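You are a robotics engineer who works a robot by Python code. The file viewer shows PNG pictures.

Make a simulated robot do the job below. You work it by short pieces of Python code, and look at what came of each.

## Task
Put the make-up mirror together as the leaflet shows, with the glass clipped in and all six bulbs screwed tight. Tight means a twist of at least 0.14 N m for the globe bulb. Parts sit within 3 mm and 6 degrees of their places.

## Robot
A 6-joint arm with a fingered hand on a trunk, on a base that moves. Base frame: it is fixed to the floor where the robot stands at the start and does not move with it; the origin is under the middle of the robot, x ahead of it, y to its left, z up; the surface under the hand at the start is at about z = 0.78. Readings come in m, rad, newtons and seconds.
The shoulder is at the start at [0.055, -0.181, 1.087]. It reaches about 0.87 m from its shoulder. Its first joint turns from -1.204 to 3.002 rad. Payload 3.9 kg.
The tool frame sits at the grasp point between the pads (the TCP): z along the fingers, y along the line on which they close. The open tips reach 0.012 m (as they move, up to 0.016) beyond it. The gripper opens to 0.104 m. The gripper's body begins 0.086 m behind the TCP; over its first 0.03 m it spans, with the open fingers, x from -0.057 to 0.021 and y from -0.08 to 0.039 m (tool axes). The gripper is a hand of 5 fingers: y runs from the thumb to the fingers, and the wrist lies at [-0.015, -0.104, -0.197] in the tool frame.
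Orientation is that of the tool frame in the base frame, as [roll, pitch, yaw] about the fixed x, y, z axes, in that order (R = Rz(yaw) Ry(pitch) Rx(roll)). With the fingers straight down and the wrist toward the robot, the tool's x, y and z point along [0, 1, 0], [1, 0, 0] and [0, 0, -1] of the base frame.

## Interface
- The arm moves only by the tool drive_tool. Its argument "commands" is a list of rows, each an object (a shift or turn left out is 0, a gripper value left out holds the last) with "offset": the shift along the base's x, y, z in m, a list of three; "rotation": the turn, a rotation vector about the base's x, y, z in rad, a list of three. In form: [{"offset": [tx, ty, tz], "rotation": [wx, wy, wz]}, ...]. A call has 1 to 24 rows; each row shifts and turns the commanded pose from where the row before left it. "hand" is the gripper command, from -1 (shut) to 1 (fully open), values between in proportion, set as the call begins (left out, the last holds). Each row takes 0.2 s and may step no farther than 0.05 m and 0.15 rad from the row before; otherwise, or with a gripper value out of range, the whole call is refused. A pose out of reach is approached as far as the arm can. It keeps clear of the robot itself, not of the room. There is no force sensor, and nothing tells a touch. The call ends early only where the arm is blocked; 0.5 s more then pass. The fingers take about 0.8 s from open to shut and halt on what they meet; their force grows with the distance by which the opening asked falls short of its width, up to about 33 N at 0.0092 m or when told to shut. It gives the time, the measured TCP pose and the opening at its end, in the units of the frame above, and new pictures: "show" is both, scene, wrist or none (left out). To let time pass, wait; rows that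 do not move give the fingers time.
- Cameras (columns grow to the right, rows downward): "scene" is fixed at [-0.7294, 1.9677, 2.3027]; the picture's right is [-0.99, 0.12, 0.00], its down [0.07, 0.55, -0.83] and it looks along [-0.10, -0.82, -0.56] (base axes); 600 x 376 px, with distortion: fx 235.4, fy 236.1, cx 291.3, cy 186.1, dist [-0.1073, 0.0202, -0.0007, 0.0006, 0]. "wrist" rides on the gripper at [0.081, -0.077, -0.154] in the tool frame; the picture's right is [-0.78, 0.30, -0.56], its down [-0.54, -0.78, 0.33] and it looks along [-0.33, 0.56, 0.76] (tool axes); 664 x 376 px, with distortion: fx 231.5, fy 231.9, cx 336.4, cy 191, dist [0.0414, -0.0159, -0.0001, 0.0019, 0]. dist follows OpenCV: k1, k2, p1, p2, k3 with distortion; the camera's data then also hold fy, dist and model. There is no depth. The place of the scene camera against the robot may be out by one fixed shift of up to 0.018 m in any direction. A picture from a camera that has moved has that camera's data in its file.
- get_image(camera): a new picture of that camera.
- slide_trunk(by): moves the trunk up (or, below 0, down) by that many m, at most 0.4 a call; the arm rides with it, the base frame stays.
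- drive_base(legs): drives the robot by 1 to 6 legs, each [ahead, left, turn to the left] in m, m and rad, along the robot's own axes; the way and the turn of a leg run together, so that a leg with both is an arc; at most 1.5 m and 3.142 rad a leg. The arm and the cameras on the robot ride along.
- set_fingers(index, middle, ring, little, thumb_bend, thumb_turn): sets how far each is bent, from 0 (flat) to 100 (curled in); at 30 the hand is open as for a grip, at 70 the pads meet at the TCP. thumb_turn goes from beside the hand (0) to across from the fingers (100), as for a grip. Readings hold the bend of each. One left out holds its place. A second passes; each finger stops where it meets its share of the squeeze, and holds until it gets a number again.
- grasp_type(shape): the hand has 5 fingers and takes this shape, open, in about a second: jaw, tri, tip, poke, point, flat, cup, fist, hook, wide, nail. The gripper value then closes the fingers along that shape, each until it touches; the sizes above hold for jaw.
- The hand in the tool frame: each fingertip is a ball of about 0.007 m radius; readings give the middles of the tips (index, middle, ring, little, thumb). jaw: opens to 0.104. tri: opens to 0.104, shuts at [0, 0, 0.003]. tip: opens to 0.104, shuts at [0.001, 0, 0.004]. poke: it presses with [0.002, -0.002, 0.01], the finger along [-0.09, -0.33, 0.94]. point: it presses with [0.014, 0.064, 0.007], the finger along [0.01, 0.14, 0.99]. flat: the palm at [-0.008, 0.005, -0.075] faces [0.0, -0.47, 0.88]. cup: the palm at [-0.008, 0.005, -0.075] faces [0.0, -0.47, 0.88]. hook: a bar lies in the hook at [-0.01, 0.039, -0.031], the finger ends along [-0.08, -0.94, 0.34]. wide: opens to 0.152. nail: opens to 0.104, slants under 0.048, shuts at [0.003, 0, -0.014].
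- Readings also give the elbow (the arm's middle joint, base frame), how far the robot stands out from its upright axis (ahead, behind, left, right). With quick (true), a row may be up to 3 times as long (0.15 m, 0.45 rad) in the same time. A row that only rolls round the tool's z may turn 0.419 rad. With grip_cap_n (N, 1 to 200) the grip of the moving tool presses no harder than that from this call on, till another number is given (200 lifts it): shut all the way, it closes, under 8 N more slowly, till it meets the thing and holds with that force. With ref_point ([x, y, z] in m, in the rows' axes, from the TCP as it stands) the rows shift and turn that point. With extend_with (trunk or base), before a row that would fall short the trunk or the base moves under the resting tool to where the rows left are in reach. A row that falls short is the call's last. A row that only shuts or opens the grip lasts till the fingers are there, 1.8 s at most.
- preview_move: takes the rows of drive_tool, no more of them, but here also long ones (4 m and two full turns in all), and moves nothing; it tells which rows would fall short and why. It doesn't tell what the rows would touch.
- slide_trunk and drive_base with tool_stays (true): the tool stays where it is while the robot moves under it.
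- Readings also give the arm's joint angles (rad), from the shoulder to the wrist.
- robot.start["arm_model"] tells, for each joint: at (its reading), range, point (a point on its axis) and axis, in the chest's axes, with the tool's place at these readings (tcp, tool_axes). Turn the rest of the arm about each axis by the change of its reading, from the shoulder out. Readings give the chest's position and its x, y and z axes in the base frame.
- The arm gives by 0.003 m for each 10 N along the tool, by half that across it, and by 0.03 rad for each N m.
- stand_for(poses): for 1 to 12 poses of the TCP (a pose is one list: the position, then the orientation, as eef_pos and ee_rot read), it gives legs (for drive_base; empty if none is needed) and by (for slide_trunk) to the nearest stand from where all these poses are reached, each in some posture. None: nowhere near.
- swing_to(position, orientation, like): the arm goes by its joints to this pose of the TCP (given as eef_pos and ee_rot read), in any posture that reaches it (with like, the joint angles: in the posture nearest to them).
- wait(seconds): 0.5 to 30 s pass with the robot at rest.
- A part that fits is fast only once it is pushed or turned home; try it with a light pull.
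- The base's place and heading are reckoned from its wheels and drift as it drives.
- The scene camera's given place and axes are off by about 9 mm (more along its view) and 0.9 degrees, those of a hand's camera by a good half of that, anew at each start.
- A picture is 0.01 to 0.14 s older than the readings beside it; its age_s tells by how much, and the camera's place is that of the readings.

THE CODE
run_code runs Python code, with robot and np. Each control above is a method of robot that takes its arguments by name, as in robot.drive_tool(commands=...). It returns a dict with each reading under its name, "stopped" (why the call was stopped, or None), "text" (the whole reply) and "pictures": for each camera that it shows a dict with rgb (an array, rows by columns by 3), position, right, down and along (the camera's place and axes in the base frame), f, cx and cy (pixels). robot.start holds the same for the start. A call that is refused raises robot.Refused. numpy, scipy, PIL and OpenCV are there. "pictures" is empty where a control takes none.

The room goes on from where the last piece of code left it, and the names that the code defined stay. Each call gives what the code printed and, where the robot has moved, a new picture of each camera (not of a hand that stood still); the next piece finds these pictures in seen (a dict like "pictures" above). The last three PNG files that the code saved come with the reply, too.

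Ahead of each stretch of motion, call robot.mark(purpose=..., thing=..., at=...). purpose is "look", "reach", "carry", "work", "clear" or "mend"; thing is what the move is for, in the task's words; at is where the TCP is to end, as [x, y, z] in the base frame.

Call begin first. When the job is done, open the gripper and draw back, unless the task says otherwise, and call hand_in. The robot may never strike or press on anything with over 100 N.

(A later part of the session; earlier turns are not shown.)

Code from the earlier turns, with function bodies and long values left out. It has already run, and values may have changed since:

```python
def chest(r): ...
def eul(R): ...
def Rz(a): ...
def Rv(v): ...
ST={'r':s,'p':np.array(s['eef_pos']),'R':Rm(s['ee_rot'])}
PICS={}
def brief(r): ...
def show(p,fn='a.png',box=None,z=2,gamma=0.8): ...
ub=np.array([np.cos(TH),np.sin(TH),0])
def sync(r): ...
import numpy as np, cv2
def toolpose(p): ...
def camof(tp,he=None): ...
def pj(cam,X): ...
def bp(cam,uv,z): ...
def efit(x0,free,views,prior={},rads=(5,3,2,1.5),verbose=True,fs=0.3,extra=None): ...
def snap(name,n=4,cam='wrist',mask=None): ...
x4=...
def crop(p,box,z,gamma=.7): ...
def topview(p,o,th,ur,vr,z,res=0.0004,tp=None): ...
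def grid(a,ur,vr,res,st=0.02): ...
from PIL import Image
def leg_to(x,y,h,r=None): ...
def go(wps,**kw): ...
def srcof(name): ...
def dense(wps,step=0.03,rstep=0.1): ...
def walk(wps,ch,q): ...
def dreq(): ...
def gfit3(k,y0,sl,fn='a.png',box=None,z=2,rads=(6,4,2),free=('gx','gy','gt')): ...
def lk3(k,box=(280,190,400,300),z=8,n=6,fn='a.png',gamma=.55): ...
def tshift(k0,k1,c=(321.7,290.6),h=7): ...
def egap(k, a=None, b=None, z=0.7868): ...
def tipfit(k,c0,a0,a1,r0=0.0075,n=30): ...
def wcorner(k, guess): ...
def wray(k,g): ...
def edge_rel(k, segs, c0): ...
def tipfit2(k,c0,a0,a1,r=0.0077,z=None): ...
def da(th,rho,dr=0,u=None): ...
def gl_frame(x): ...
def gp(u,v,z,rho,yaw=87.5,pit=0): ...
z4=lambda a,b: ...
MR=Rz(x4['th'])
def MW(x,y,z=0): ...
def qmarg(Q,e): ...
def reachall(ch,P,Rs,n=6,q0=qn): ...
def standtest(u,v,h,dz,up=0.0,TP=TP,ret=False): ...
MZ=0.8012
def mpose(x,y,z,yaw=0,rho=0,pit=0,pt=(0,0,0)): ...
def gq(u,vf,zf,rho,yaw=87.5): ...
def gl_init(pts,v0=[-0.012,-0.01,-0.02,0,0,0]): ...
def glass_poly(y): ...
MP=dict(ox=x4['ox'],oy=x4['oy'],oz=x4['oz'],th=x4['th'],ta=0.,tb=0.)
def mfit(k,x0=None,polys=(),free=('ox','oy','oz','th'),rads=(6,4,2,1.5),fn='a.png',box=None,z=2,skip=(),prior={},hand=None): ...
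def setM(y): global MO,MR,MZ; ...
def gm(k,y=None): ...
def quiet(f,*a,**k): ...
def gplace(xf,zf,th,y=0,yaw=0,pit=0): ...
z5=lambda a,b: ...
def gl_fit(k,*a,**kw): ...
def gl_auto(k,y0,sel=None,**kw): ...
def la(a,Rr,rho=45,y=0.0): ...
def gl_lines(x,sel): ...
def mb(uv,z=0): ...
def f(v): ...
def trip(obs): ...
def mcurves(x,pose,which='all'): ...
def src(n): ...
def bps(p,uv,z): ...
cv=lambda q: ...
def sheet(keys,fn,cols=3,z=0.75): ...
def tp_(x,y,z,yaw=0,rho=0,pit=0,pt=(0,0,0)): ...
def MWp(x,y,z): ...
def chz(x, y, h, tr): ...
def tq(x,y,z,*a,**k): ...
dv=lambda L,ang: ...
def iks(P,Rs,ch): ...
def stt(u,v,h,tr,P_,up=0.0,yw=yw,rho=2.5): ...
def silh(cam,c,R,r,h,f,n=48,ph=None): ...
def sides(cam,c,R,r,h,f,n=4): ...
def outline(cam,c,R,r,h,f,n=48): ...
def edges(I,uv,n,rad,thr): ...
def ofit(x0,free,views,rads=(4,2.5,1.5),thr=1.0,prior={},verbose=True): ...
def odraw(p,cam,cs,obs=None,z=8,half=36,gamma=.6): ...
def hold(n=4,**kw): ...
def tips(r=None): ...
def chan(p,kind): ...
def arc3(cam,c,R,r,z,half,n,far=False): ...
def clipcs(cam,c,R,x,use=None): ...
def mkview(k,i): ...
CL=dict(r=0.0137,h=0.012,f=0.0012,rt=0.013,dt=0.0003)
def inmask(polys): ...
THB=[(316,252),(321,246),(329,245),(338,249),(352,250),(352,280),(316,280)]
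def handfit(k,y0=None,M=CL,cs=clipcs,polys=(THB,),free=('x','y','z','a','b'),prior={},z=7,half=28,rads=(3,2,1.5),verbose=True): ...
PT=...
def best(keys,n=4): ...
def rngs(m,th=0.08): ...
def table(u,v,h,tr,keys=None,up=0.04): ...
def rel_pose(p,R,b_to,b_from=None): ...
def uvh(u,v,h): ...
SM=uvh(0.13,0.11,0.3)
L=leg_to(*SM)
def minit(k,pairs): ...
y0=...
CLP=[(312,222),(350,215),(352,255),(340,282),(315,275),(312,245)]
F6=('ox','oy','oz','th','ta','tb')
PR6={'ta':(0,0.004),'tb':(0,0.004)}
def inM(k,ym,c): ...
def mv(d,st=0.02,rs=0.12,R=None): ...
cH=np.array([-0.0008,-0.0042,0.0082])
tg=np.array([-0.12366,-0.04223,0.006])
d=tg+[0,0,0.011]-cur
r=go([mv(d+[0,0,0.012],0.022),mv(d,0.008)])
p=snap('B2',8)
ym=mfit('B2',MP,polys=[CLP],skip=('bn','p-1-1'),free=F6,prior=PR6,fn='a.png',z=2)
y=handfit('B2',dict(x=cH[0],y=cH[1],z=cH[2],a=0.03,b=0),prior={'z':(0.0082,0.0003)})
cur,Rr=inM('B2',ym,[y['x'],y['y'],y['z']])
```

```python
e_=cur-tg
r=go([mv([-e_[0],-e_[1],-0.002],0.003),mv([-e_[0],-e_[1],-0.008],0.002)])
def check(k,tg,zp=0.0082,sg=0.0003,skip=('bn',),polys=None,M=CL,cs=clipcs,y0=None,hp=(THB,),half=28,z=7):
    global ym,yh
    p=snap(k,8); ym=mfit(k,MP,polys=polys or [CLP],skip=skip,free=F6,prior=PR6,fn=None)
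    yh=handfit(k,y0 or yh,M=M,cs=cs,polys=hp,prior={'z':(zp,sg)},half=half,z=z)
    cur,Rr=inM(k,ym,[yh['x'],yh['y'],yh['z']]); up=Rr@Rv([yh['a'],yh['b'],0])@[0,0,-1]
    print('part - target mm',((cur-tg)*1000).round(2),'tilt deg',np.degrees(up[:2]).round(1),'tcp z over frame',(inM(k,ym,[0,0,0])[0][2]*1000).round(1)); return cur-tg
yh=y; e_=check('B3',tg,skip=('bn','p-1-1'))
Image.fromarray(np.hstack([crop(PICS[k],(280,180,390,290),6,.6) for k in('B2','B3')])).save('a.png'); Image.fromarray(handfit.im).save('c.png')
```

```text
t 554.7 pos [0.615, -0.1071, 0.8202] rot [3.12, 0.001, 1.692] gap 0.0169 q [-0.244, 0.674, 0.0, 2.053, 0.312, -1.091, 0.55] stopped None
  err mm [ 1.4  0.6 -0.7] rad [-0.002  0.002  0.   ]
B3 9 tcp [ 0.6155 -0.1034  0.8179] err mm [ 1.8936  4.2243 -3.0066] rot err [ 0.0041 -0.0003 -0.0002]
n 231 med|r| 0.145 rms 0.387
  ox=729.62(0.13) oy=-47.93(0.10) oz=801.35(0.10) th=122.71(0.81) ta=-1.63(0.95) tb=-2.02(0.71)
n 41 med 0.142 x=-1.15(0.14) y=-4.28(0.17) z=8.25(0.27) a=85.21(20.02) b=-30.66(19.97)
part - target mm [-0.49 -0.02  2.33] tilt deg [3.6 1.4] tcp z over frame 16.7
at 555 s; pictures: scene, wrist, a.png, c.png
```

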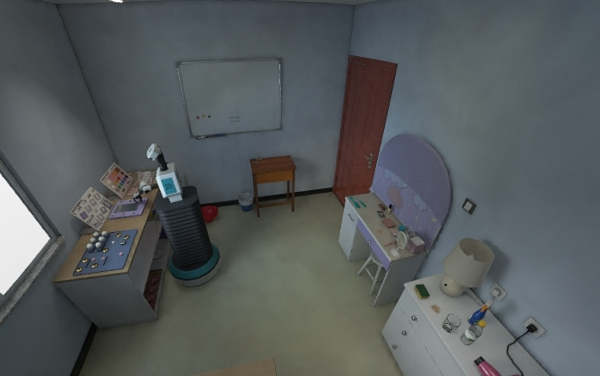

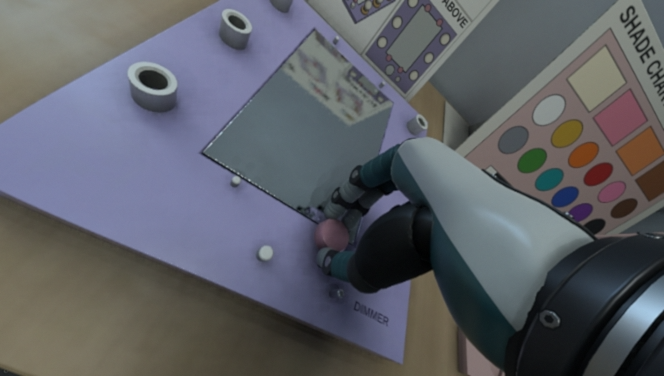

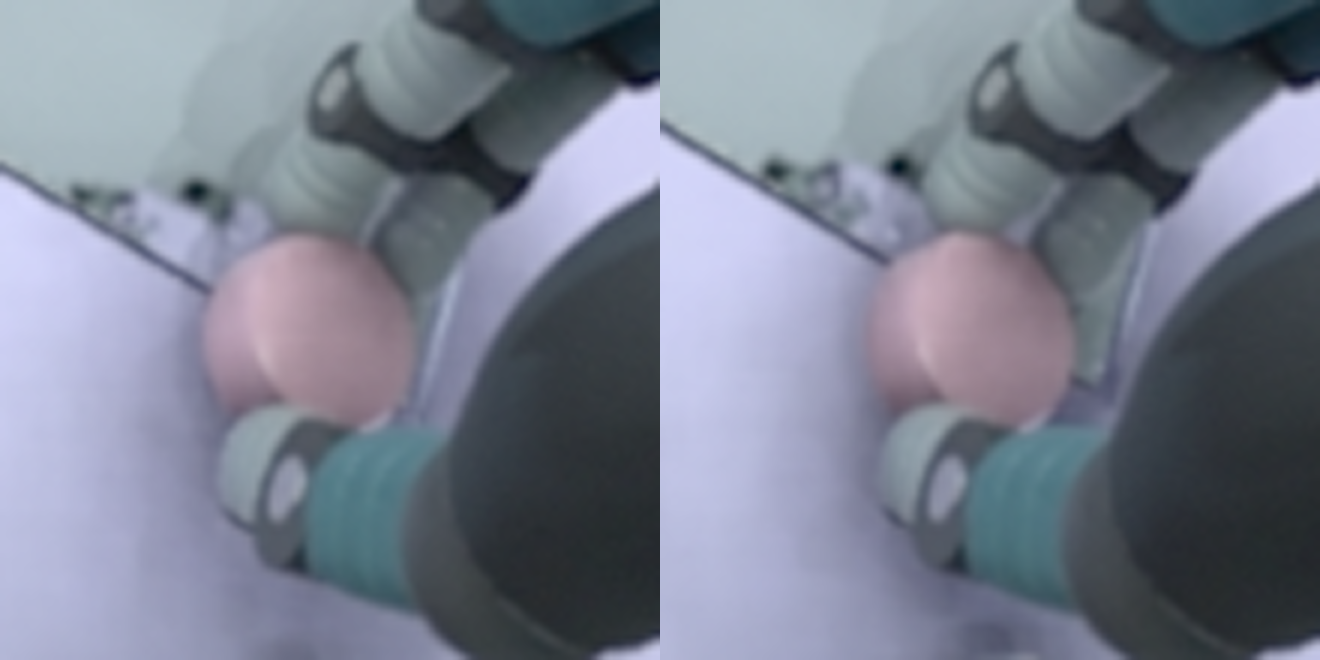

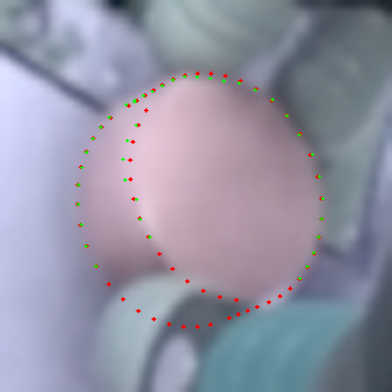

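```python
robot.mark(purpose='work',thing='pink clip 2 (push it home on its peg)',at=[round(float(v),3) for v in ST['p']-[0,0,0.005]])
r=go([mv([0.0002,0,-0.005],0.0025)]); tips()
e_=check('B4',tg,sg=0.001,skip=('bn','p-1-1'))
Image.fromarray(np.hstack([crop(PICS[k],(280,180,390,290),6,.6) for k in('B3','B4')])).save('a.png'); Image.fromarray(handfit.im).save('c.png')
```

```text
t 555.5 pos [0.6134, -0.1066, 0.8171] rot [3.118, 0.001, 1.694] gap 0.017 q [-0.241, 0.663, 0.0, 2.044, 0.309, -1.086, 0.539] stopped None
  err mm [-0.4  1.   1.2] rad [-0.002 -0.     0.002]
tips [[8.7, 12.5, 4.4], [-9.9, 14.2, 4.4], [-1.1, -21.8, 4.2]] z [0.813  0.813  0.8124]
B4 9 tcp [ 0.6149 -0.1036  0.8166] err mm [1.105  4.0647 0.6864] rot err [ 0.0029  0.0006 -0.0008]
n 227 med|r| 0.165 rms 0.405
  ox=728.72(0.15) oy=-48.49(0.11) oz=802.37(0.11) th=121.58(0.84) ta=-1.85(0.97) tb=0.03(0.74)
n 40 med 0.125 x=-1.37(0.28) y=-4.29(0.33) z=8.32(0.59) a=41.55(19.90) b=-23.83(14.76)
part - target mm [-0.12  0.01 -0.31] tilt deg [1. 1.] tcp z over frame 14.1
at 556 s; pictures: scene, wrist, a.png, c.png
```

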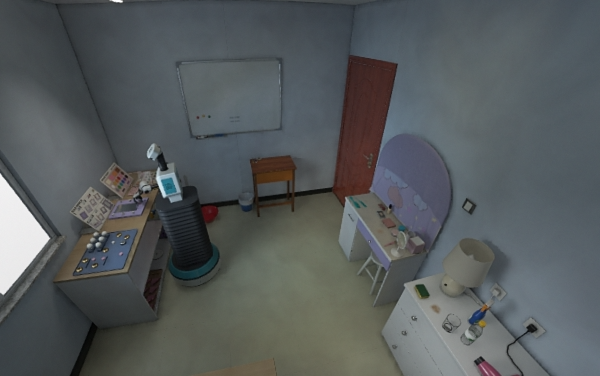

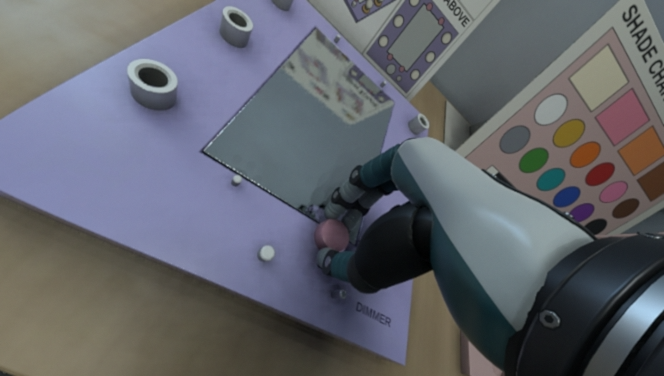

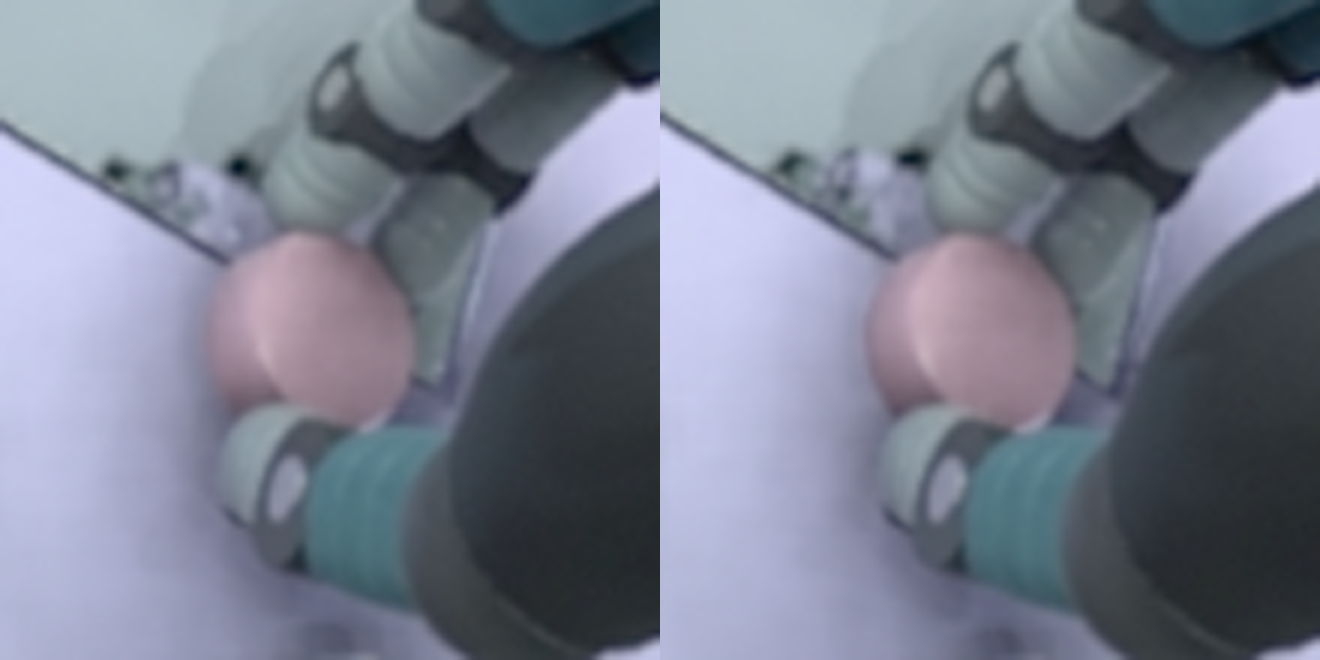

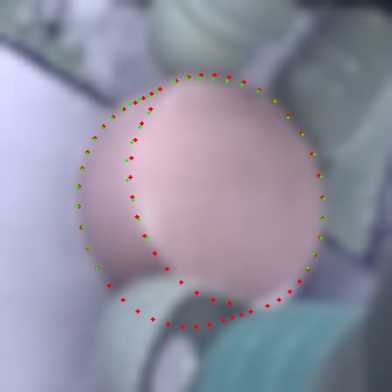

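```python
r=go([mv([0,0,0.0055],0.003)]); tips()
e_=check('B5',tg,sg=0.003,skip=('bn','p-1-1'))
Image.fromarray(np.hstack([crop(PICS[k],(280,180,390,290),6,.6) for k in('B4','B5')])).save('a.png'); Image.fromarray(handfit.im).save('c.png')
```

```text
t 556.2 pos [0.6144, -0.107, 0.8199] rot [3.12, 0.001, 1.694] gap 0.017 q [-0.243, 0.674, 0.0, 2.053, 0.314, -1.093, 0.548] stopped None
  err mm [ 0.6  0.6 -1.5] rad [-0.002  0.002  0.002]
tips [[8.7, 12.5, 4.4], [-9.9, 14.2, 4.4], [-1.5, -21.8, 2.8]] z [0.8158 0.8158 0.8166]
B5 9 tcp [ 0.6146 -0.1044  0.82  ] err mm [ 0.8385  3.2085 -1.4027] rot err [ 0.0025  0.0031 -0.0007]
n 229 med|r| 0.147 rms 0.374
  ox=728.31(0.14) oy=-49.20(0.10) oz=802.83(0.11) th=121.98(0.79) ta=-2.42(0.93) tb=0.92(0.73)
n 40 med 0.141 x=-1.19(0.33) y=-4.43(0.34) z=8.64(0.66) a=96.82(21.72) b=-27.06(24.11)
part - target mm [-0.17  0.08  2.2 ] tilt deg [4.3 1.2] tcp z over frame 16.9
at 556 s; pictures: scene, wrist, a.png, c.png
```

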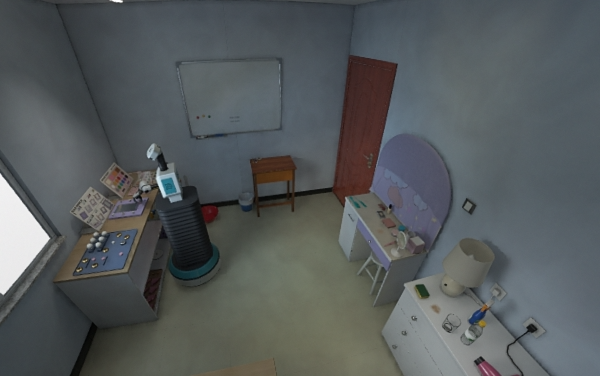

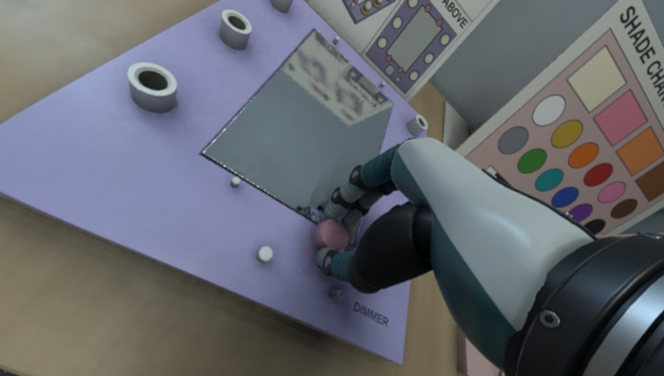

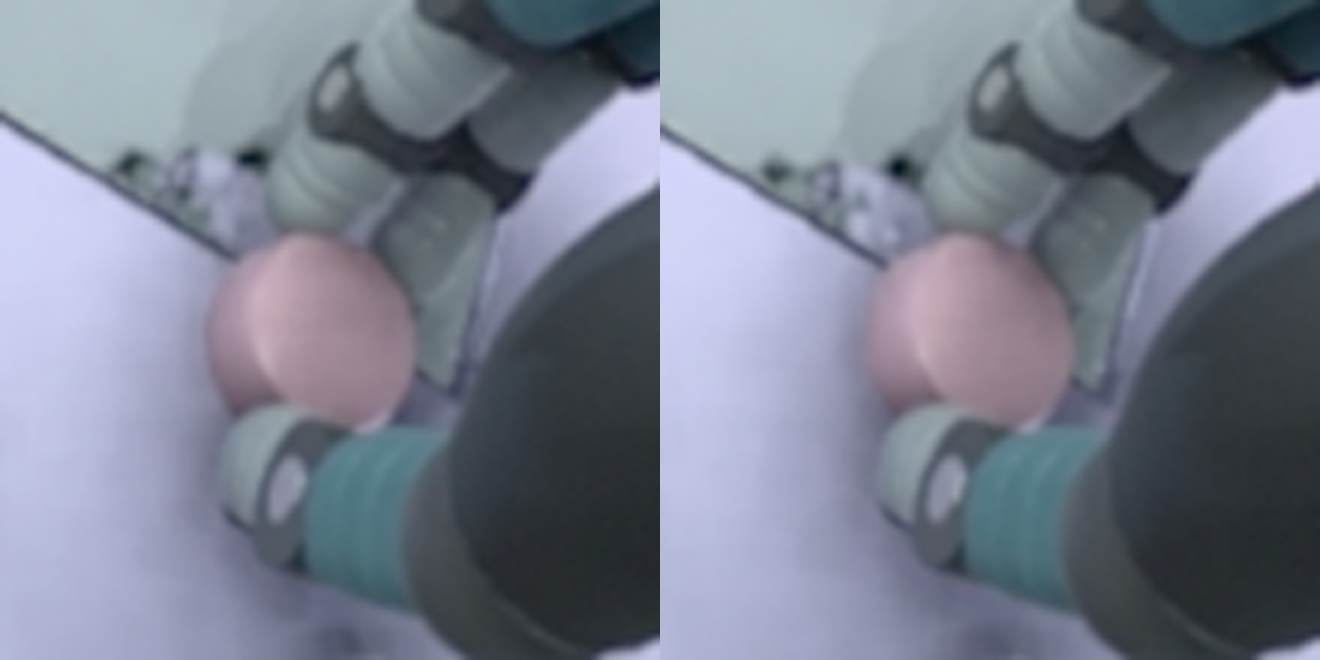

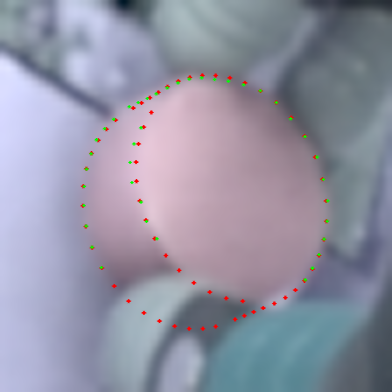

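```python
r=go([mv([0,0,-0.0025],0.003),mv([0,0,-0.0025]),mv([-0.001,0,0.004],0.008),mv([-0.005,-0.001,0.014],0.01)],hand=-0.25,grip_cap_n=30); tips()
p=snap('B6',8); ym=mfit('B6',MP,polys=[[(300,200),(360,195),(360,290),(300,290)]],skip=('bn','p-1-1'),free=F6,prior=PR6,fn=None)
def onM(k,ym,c0,M=CL,cs=clipcs,polys=(),free=('x','y','z'),prior={},rads=(3,2,1.5),z=7,half=28,verbose=True):
    """pose of a part in the mirror frame"""
    p=PICS[k]; cam=camof(toolpose(p)); Rm_=Rv([ym['ta'],ym['tb'],0])@Rz(ym['th']); o=np.array([ym['ox'],ym['oy'],ym['oz']]); use=inmask(polys)
    f=lambda x:(cam,cs(cam,o+Rm_@(np.array(c0)+[x['x'],x['y'],x['z']]),Rm_@Rv([x['a'],x['b'],0]),M,use))
    y=ofit(dict(x=0,y=0,z=0,a=0,b=0),list(free),[(p,f)],prior=prior,rads=rads,verbose=verbose); onM.im=odraw(p,*f(y),ofit.obs[0],z=z,half=half); return y
onM('B6',ym,tg); onM('B6',ym,tg,free=('z',)); Image.fromarray(onM.im).save('c.png'); print(inM('B6',ym,[0,0,0])[0]-tg)
```

```text
t 557.7 pos [0.6091, -0.1078, 0.8342] rot [3.118, 0.001, 1.692] gap 0.0384 q [-0.274, 0.735, 0.0, 2.101, 0.33, -1.101, 0.609] stopped None
  err mm [ 0.2  1.4 -1.2] rad [-0.002 -0.     0.   ]
tips [[7.9, 27.1, 4.0], [-9.0, 26.7, 4.5], [-0.5, -28.3, 3.1]] z [0.8308 0.8303 0.8304]
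B6 9 tcp [ 0.6104 -0.1062  0.832 ] err mm [ 1.5062  3.0809 -3.3872] rot err [ 0.0044  0.0014 -0.0011]
n 244 med|r| 0.145 rms 0.322
  ox=729.05(0.15) oy=-49.81(0.11) oz=801.00(0.13) th=121.60(0.77) ta=-1.58(1.02) tb=-1.44(0.81)
n 60 med 0.126 x=-0.35(0.24) y=0.46(0.24) z=0.42(0.54)
n 61 med 0.134 z=-0.48(0.10)
[-0.0009  0.0006  0.0251]
at 558 s; pictures: scene, wrist, c.png
```

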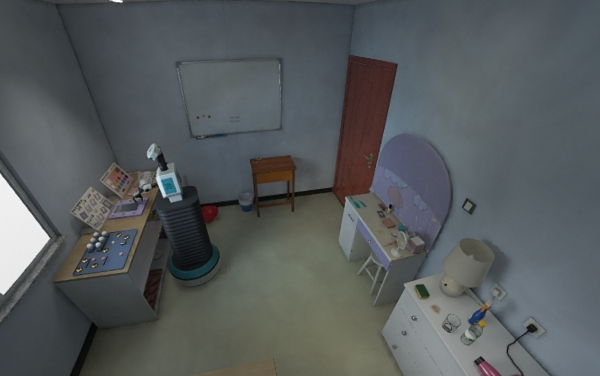

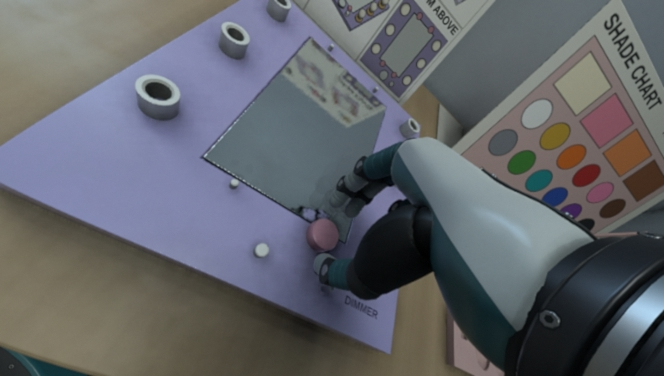

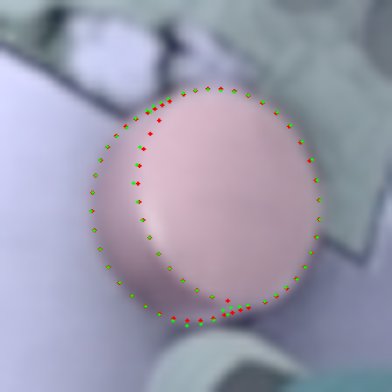

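```python
r=go([mv([0,0,0]),mv([0,0,-0.001]),mv([0,0,-0.003]),mv([0,0,-0.0135],0.0035)],hand=-1); tips()
p=snap('B7',8); ym=mfit('B7',MP,polys=[[(300,200),(360,195),(360,290),(300,290)]],skip=('bn','p-1-1'),free=F6,prior=PR6,fn=None); print(inM('B7',ym,[0,0,0])[0]-tg)
Image.fromarray(np.hstack([crop(PICS[k],(280,180,390,290),6,.6) for k in('B6','B7')])).save('a.png')
```

```text
t 560.4 pos [0.6097, -0.1086, 0.8279] rot [3.106, 0.003, 1.694] gap 0.0 q [-0.267, 0.705, 0.0, 2.075, 0.314, -1.08, 0.581] stopped None
  err mm [0.8 0.6 6. ] rad [-0.003 -0.012  0.002]
tips [[9.4, 0.4, 2.3], [-8.8, 0.3, 2.3], [0.3, 0.7, 0.8]] z [0.8256 0.8256 0.8271]
B7 9 tcp [ 0.612  -0.106   0.8262] err mm [3.0257 3.2153 4.2957] rot err [ 0.0038 -0.0079  0.0003]
n 232 med|r| 0.15 rms 0.324
  ox=728.99(0.15) oy=-49.47(0.11) oz=801.76(0.12) th=121.31(0.80) ta=-1.57(0.99) tb=0.56(0.80)
[0.0006 0.0002 0.0183]
at 560 s; pictures: scene, wrist, a.png
```

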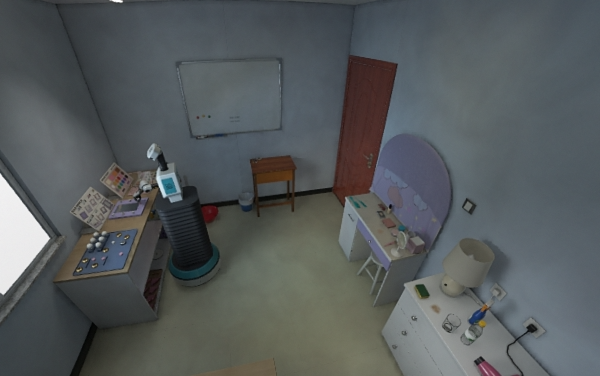

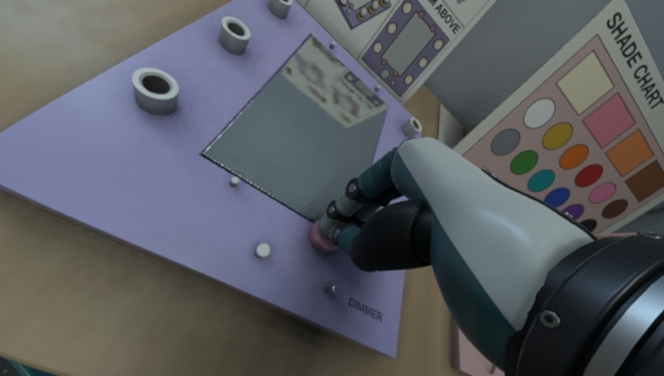

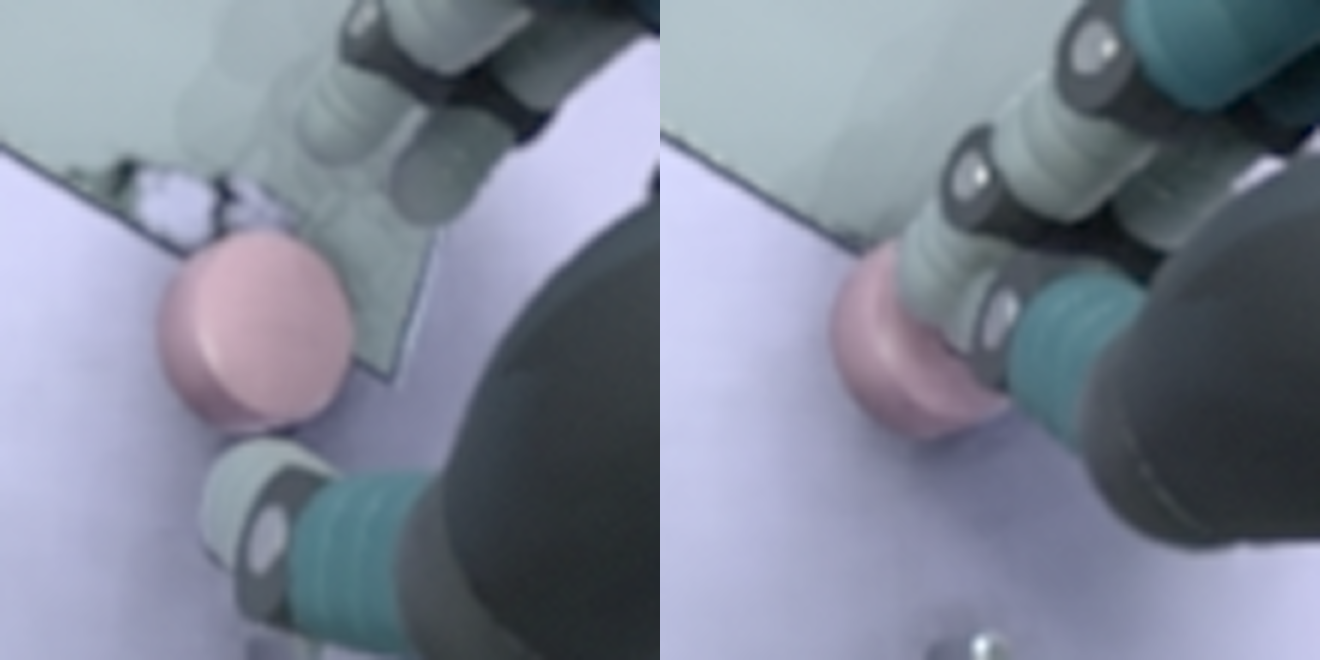

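```python
r=go([mv([0,0,0.012],0.006)],quiet=True)
r=go([mv([0,0,0.001]),mv([0.001,0,0.001]),mv([0.0015,0,-0.0175],0.006)],hand=-0.25)
r=hold(2,hand=-1,grip_cap_n=5)
e_=check('B8',tg,sg=0.003,skip=('bn','p-1-1'),y0=dict(x=0,y=-0.002,z=0.008,a=0,b=0)); a1=handfit.im
r=go([mv([0,0,0.0055],0.003)]); tips()
e_=check('B9',tg,sg=0.003,skip=('bn','p-1-1'))
Image.fromarray(np.hstack([crop(PICS[k],(280,180,390,290),6,.6) for k in('B8','B9')])).save('a.png'); Image.fromarray(np.hstack([a1,handfit.im])).save('c.png')
```

```text
t 562.7 pos [0.6123, -0.1068, 0.8163] rot [3.116, -0.001, 1.693] gap 0.0387 q [-0.253, 0.67, 0.0, 2.049, 0.307, -1.079, 0.55] stopped None
  err mm [ 1.9  2.3 -0.1] rad [ 0.    -0.002  0.001]
t 564.6 pos [0.6124, -0.1071, 0.8165] rot [3.116, -0.001, 1.693] gap 0.0199 q [-0.253, 0.67, 0.0, 2.049, 0.309, -1.08, 0.548] stopped None
[[  8.   15.6   4.1]
 [ -7.4  15.9   4.1]
 [ -0.2 -20.3   3.3]]
B8 9 tcp [ 0.6127 -0.1049  0.8156] err mm [ 2.2839  4.1796 -0.7965] rot err [ 0.0032  0.0014 -0.0003]
n 228 med|r| 0.145 rms 0.379
  ox=728.99(0.14) oy=-48.92(0.11) oz=801.83(0.10) th=121.18(0.81) ta=-1.17(0.94) tb=0.29(0.69)
n 46 med 0.094 x=-0.57(0.25) y=-1.89(0.28) z=7.92(0.51) a=43.36(16.85) b=-46.04(15.46)
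part - target mm [-0.24  0.19 -0.28] tilt deg [1.2 2.3] tcp z over frame 13.7
t 565.5 pos [0.611, -0.107, 0.8225] rot [3.116, 0.0, 1.693] gap 0.0188 q [-0.26, 0.689, 0.0, 2.066, 0.312, -1.086, 0.567] stopped None
  err mm [0.6 2.1 0.6] rad [-0.001 -0.002  0.001]
tips [[8.4, 13.4, 3.5], [-9.2, 15.5, 3.8], [0.2, -17.0, 2.2]] z [0.8193 0.8191 0.8199]
B9 9 tcp [ 0.613  -0.1058  0.8211] err mm [ 2.6026  3.3001 -0.8153] rot err [ 0.0031 -0.0017 -0.0009]
n 225 med|r| 0.144 rms 0.352
  ox=730.08(0.14) oy=-49.79(0.10) oz=802.03(0.11) th=121.25(0.78) ta=-1.37(0.98) tb=-1.32(0.74)
n 44 med 0.237 x=-0.21(0.32) y=-1.97(0.34) z=12.41(0.67) a=83.59(27.24) b=-44.03(22.33)
part - target mm [-0.95  0.66  0.68] tilt deg [3.4 2.2] tcp z over frame 19.1
at 565 s; pictures: scene, wrist, a.png, c.png
```

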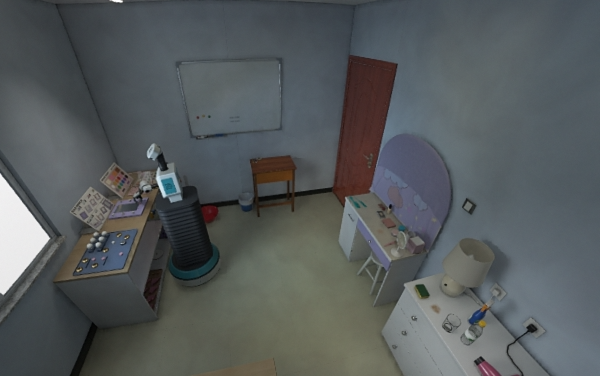

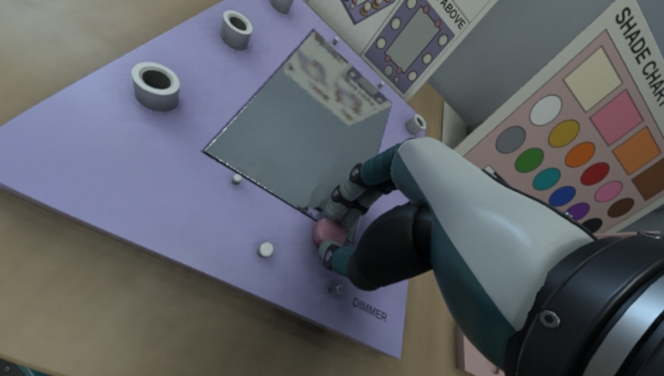

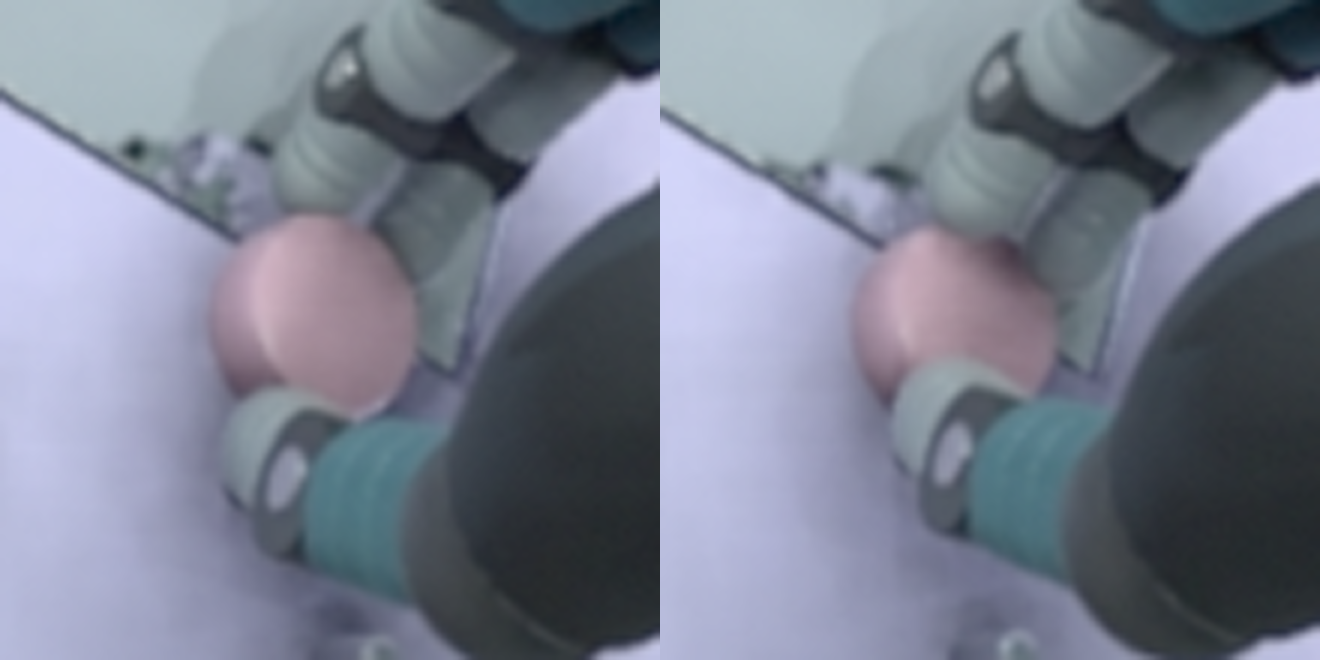

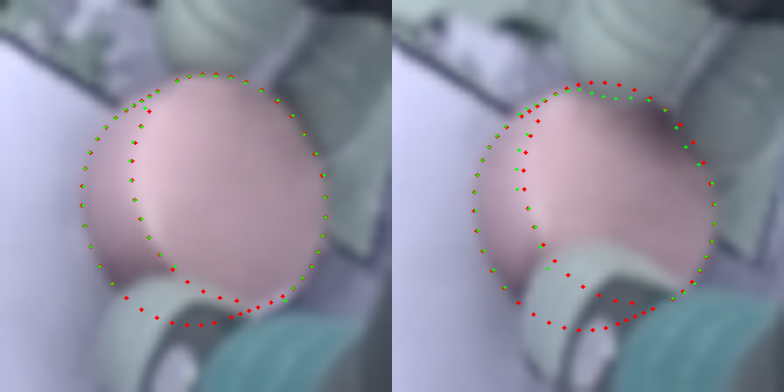

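```python
yB1=quiet(mfit,'B1',dict(MP,ox=0.73017,oy=-0.04761,oz=0.8017,th=0.1233),polys=[CLP],skip=('bn',),fn=None)
yW=dict(ox=0.7243,oy=-0.0558,oz=0.8013,th=0.1114); yL={k:x4[k] for k in('ox','oy','oz','th')}
h2=lambda a,b:(a/2-.25,b/2-.25)
P1=trip([('leaf1',h2(501,430),yL),('w_now',h2(783,177),yW),('B1',h2(778,58),yB1)]); P2=trip([('leaf1',h2(619,446),yL),('w_now',h2(850,242),yW),('B1',h2(853,130),yB1)])
P3=trip([('leaf1',h2(686,226),yL),('w_now',h2(1052,63),yW)]); P4=trip([('leaf1',h2(472,558),yL),('w_now',h2(705,268),yW),('B1',h2(692,168),yB1)]); P5=trip([('leaf1',h2(8,497),yL),('w_now',h2(366,12),yW)])
print(P1,P2,P3,P4,P5,sep='\n')
ur=(0.42,0.86); vr=(0.26,0.76)
ims=[grid(topview(PICS[k],(0,0),0,ur,vr,0.7955,res=0.0006),ur,vr,0.0006,0.05) for k in ['A10','A15']]
Image.fromarray(np.hstack(ims)).save('a.png')
```

```text
(array([227.8,  -4.8,  84. ]), np.float64(0.0007))
(array([234.6, -94.7,  84.4]), np.float64(0.0033))
(array([ 322.3, -108.7,  242.8]), np.float64(0.0012))
(array([178.5,  -3.5,  -5.6]), np.float64(0.0009))
(array([173.6, 312.8, -18.4]), np.float64(0.0001))
at 565 s; pictures: a.png
```

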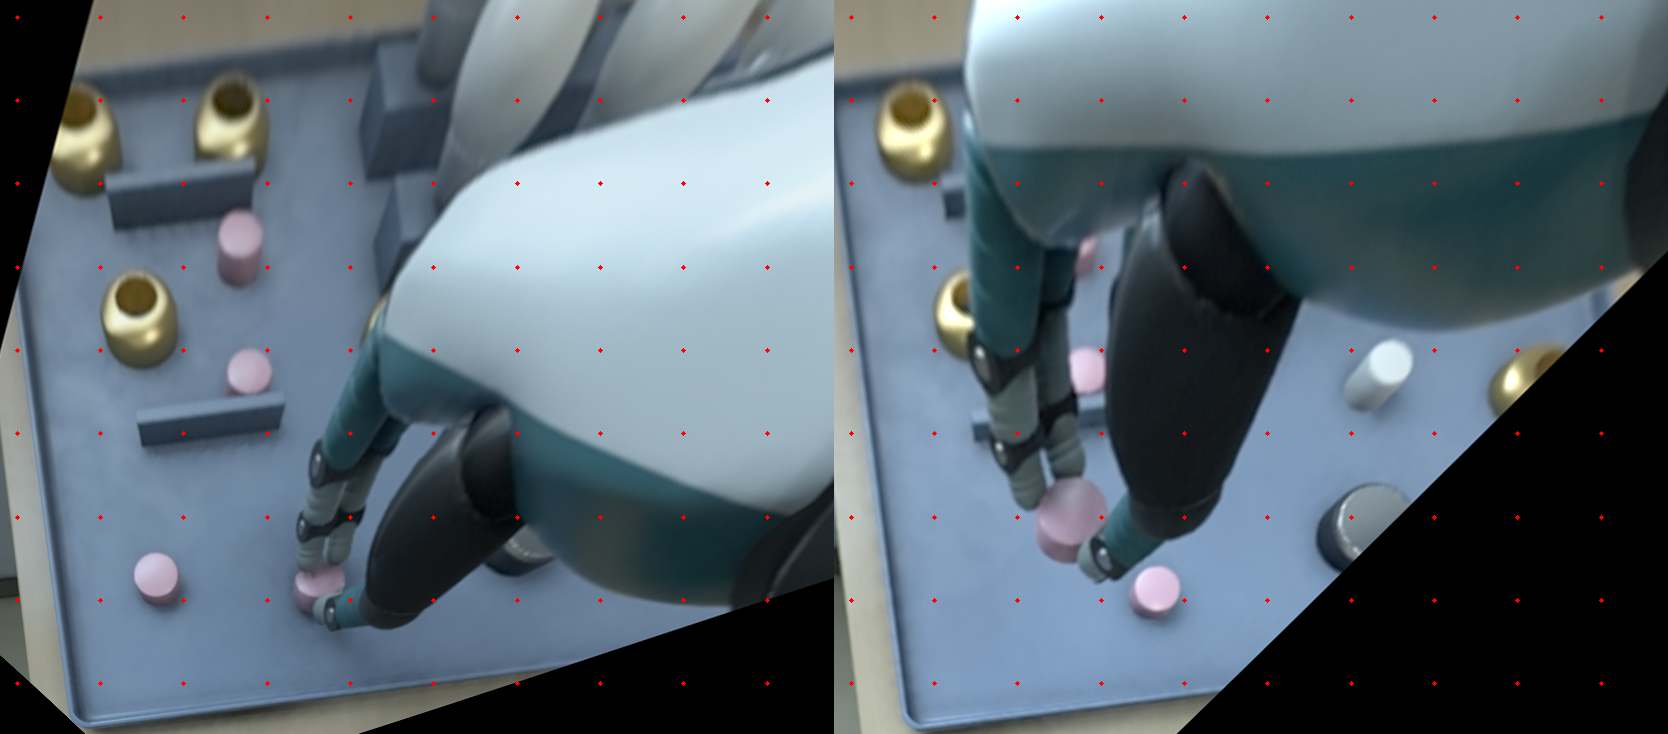

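```python
def handpath(p_now,b0,b1,n=8):
    L=leg_to(*b1); out=[]
    loc=Rz(-b0[2])@(p_now-[b0[0],b0[1],0])
    for f in np.linspace(0,1,n+1):
        ps=L[2]*f; V=np.array([[np.sin(ps),-(1-np.cos(ps))],[1-np.cos(ps),np.sin(ps)]])/L[2] if abs(L[2])>1e-4 else f*np.eye(2)
        b=np.array([b0[0],b0[1],0])+Rz(b0[2])@np.r_[V@L[:2],0]; out.append(np.r_[(b+Rz(b0[2]+ps)@loc)[:2],b@ub])
    return np.array(out)
def travel(tgt,stand,pre=(),dry=False,step=0.035,rstep=0.13,**kw):
    w=rel_pose(*tgt,stand); W=list(pre)+[w+(step,rstep)]
    m,Q=walk([(ST['p'],ST['R'])]+W,chest(ST['r']),np.array(ST['r']['joint angles'])); hp=handpath(w[0],ST['r']['robot x, y, heading'],stand)
    print('arm to',w[0].round(3),'yaw',round(np.degrees(eul(w[1])[2])-90,1),'margin',m.min().round(2),'hand path x',hp[:,0].round(2),'base u max',hp[:,2].max().round(3))
    if dry or m.min()<0.02: print('NOT MOVED'); return None
    r=go(W,quiet=True,**kw)
    if r['stopped']: return r
    r=robot.drive_base(legs=[leg_to(*stand)]); sync(r); brief(r); print(r['robot x, y, heading'],r['text'].split('time:')[0]); return r
TS=uvh(0.10,0.52,0.7)
travel(tp_(0.5055,0.570,0.865,35,1.5),TS,pre=[mv([0,0,0.03],0.015)],dry=True)
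PT['c3']=(0.5055,0.57,0.797); table(0.10,0.52,0.7,0.15,['c3','c2','c1'])
```

```text
arm to [0.56  0.001 0.865] yaw 12.9 margin 0.22 hand path x [0.56 0.56 0.57 0.57 0.56 0.55 0.54 0.52 0.51] base u max 0.137
NOT MOVED
(0.1, 0.52, 0.7, 0.15) c3[20..120] c2[-70..120] c1[-60..100]
at 565 s; pictures: none, as the robot has not moved
```

```python
robot.mark(purpose='reach',thing='pink clip 1',at=[0.506,0.57,0.797])
r=travel(tp_(0.5055,0.570,0.865,35,1.5),TS,pre=[mv([0,0,0.002],0.002),mv([0,0,0.03],0.015)],hand=-0.19)
p=snap('C1',6); show(p,'a.png',z=2)
def onW(k,c0,M=CL,cs=clipcs,polys=(),free=('x','y'),prior={},rads=(6,4,2,1.5),z=7,half=28):
    y=onM(k,dict(ox=0,oy=0,oz=0,th=0,ta=0,tb=0),c0,M,cs,polys,free,prior,rads,z,half); return np.array(c0)+[y['x'],y['y'],y['z']]
print(pj(camof(toolpose(p)),np.array([[0.5055,0.57,0.79]])))
```

```text
arm to [0.56  0.001 0.865] yaw 12.9 margin 0.22 hand path x [0.56 0.56 0.57 0.57 0.56 0.55 0.54 0.52 0.51] base u max 0.137
t 570.7 pos [0.4903, 0.5852, 0.8659] rot [3.115, 0.003, 2.196] gap 0.0415 q [-0.131, 0.159, 0.0, 2.307, 0.049, -1.475, 0.178] stopped None
[0.0308, 0.5344, 0.713] 
C1 7 tcp [0.4892 0.5844 0.8643] err mm [-1.0572 -0.7869 -1.6452] rot err [ 0.0034  0.0044 -0.0008]
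[[315.2542 249.8868]]
at 571 s; pictures: scene, wrist, a.png
```

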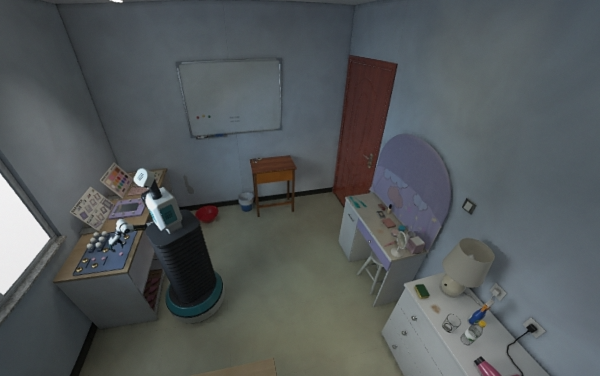

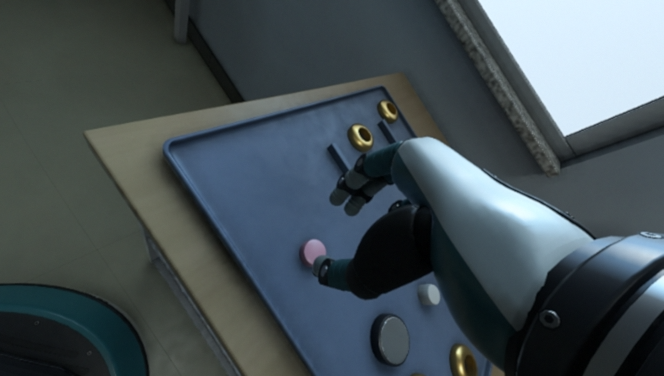

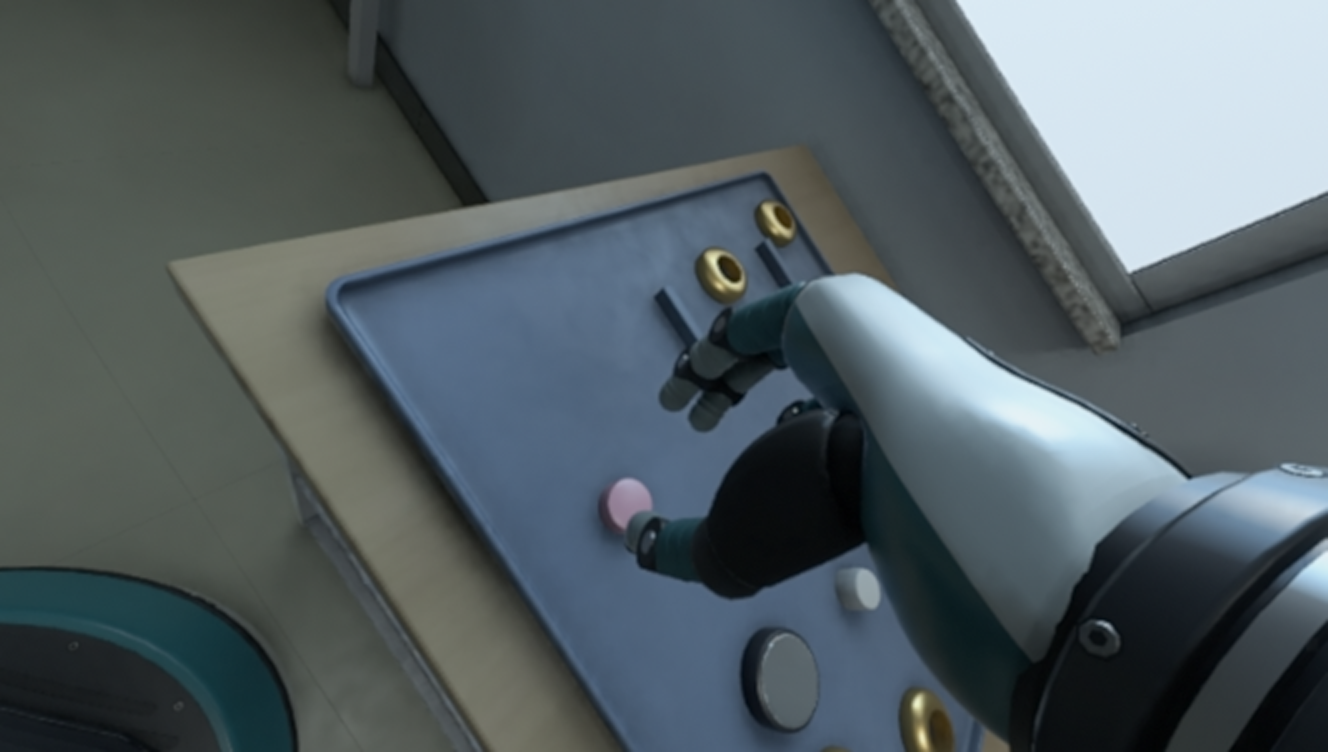

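```python
THO=[(312,262),(318,254),(328,253),(338,258),(355,258),(355,292),(312,292)]
ZC=0.7845+0.006
cw=onW('C1',bp(camof(toolpose(PICS['C1'])),[(313,253)],ZC)[0],polys=(THO,)); im1=onM.im
def to_cam(k,target_tcp,R=None):
    """commanded TCP that brings the camera-measured TCP of picture k to target_tcp"""
    return ST['p']+(np.array(target_tcp)-toolpose(PICS[k])[0])
def grasp_down(k,cw,R=None,ztcp=0.7945,pt=(0,-0.0003,0.0075),st=0.025,**kw):
    R=ST['R'] if R is None else R; t=np.array(cw)-R@np.array(pt); t[2]=ztcp; p=to_cam(k,t)
    return go([(p+[0,0,0.022],R,st),(p+[0,0,0.007],R,0.008),(p,R,0.004)],**kw)
r=grasp_down('C1',cw); tips()
p=snap('C2',6); yh=handfit('C2',dict(x=0,y=0,z=0.007,a=0.02,b=0),polys=(THO,),prior={'z':(0.0068,0.0005)}); Image.fromarray(np.hstack([im1,handfit.im])).save('a.png')
```

```text
n 45 med 0.071 x=-0.42(0.07) y=0.96(0.07)
t 572.4 pos [0.5009, 0.5703, 0.7974] rot [3.115, 0.003, 2.196] gap 0.0418 q [-0.223, 0.211, 0.0, 2.135, 0.075, -1.208, 0.208] stopped None
  err mm [-0.9 -0.1  1.3] rad [0. 0. 0.]
tips [[9.0, 27.9, 4.2], [-7.6, 27.0, 3.0], [0.2, -30.8, 2.8]] z [0.7939 0.7951 0.7938]
C2 7 tcp [0.4996 0.5711 0.7959] err mm [-2.1823  0.6934 -0.2576] rot err [ 0.0051  0.0039 -0.0015]
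n 62 med 0.115 x=-2.18(0.19) y=1.22(0.19) z=6.78(0.36) a=18.24(12.54) b=1.01(12.17)
at 572 s; pictures: scene, wrist, a.png
```

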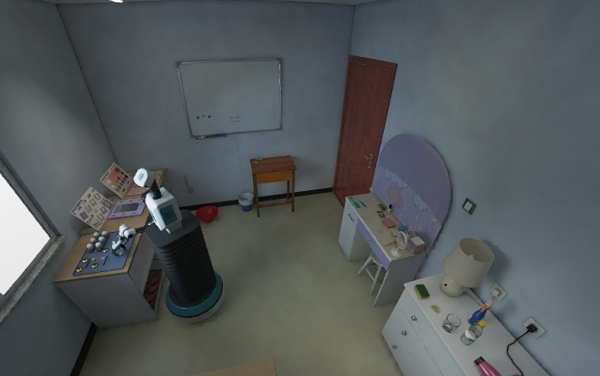

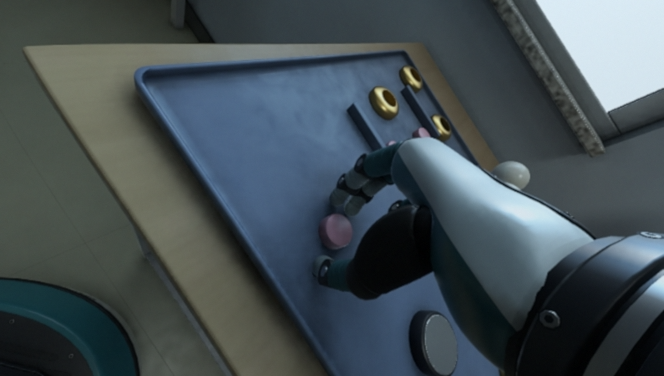

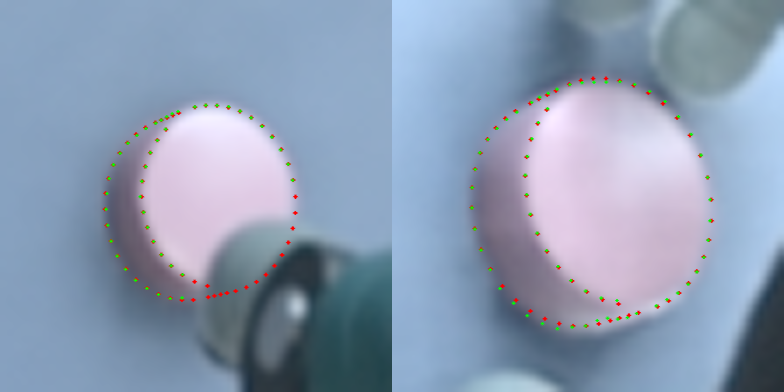

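```python
def tv(d,st=0.02): return (ST['p']+ST['R']@np.array(d,float),ST['R'],st)
r=go([tv([-0.0016,0,0.0008]),tv([-0.0016,0,0.0008]),tv([-0.0016,0,0.0008])],hand=-1,grip_cap_n=5); tips()
r=hold(1)
p=snap('C3',4); yh=handfit('C3',dict(x=0,y=-0.002,z=0.007,a=0.02,b=0),prior={'z':(0.0072,0.0005)}); im1=handfit.im
robot.mark(purpose='carry',thing='pink clip 1',at=[round(float(v),3) for v in MWp(0.1237,-0.0422,0.014)])
r=go([mv([0,0,0.006],0.006),mv([0,0,0.020],0.007)]); tips()
p=snap('C4',6); yh=handfit('C4',yh,prior={'z':(0.0078,0.0005)}); Image.fromarray(np.hstack([im1,handfit.im])).save('a.png')
pg=MWp(0.1237,-0.0422,0); travel(tp_(pg[0]-0.01,pg[1],0.885,6.4,1.5),SM,dry=True)
```

```text
t 573.4 pos [0.5008, 0.5676, 0.7979] rot [3.115, 0.001, 2.196] gap 0.0161 q [-0.222, 0.22, 0.0, 2.131, 0.082, -1.21, 0.213] stopped None
  err mm [-2.  -1.5  2.5] rad [0.002 0.001 0.   ]
tips [[8.7, 13.9, 4.7], [-9.0, 15.9, 5.2], [0.6, -22.5, 3.8]] z [0.7936 0.7931 0.7935]
t 574.1 pos [0.5025, 0.5686, 0.7962] rot [3.116, 0.002, 2.198] gap 0.0208 q [-0.222, 0.22, 0.0, 2.129, 0.08, -1.206, 0.213] stopped None
[[  9.3  14.8   4.3]
 [ -8.4  15.4   4. ]
 [  0.7 -21.3   3.3]]
C3 5 tcp [0.5007 0.5702 0.7969] err mm [-2.0653  1.1269  1.5977] rot err [ 0.0043  0.0052 -0.0027]
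n 42 med 0.107 x=-1.16(0.21) y=-2.94(0.25) z=6.99(0.41) a=-2.98(22.27) b=3.15(13.10)
t 575.5 pos [0.5017, 0.5689, 0.8142] rot [3.114, 0.002, 2.195] gap 0.0171 q [-0.215, 0.234, 0.0, 2.185, 0.089, -1.265, 0.225] stopped None
  err mm [-1.1 -0.2 -1.2] rad [ 0.001 -0.    -0.001]
tips [[8.7, 14.4, 3.9], [-9.5, 15.4, 3.9], [-0.8, -21.3, 3.2]] z [0.8107 0.8107 0.8104]
C4 7 tcp [0.4991 0.5694 0.8138] err mm [-3.6383  0.2954 -1.5899] rot err [ 0.0035  0.0052 -0.001 ]
n 42 med 0.12 x=-1.72(0.21) y=-3.01(0.25) z=8.15(0.42) a=52.26(19.18) b=-3.37(13.71)
arm to [0.779 0.647 0.885] yaw 30.1 margin 0.34 hand path x [0.78 0.8  0.82 0.84 0.85 0.86 0.86 0.86 0.85] base u max 0.135
NOT MOVED
at 576 s; pictures: scene, wrist, a.png
```

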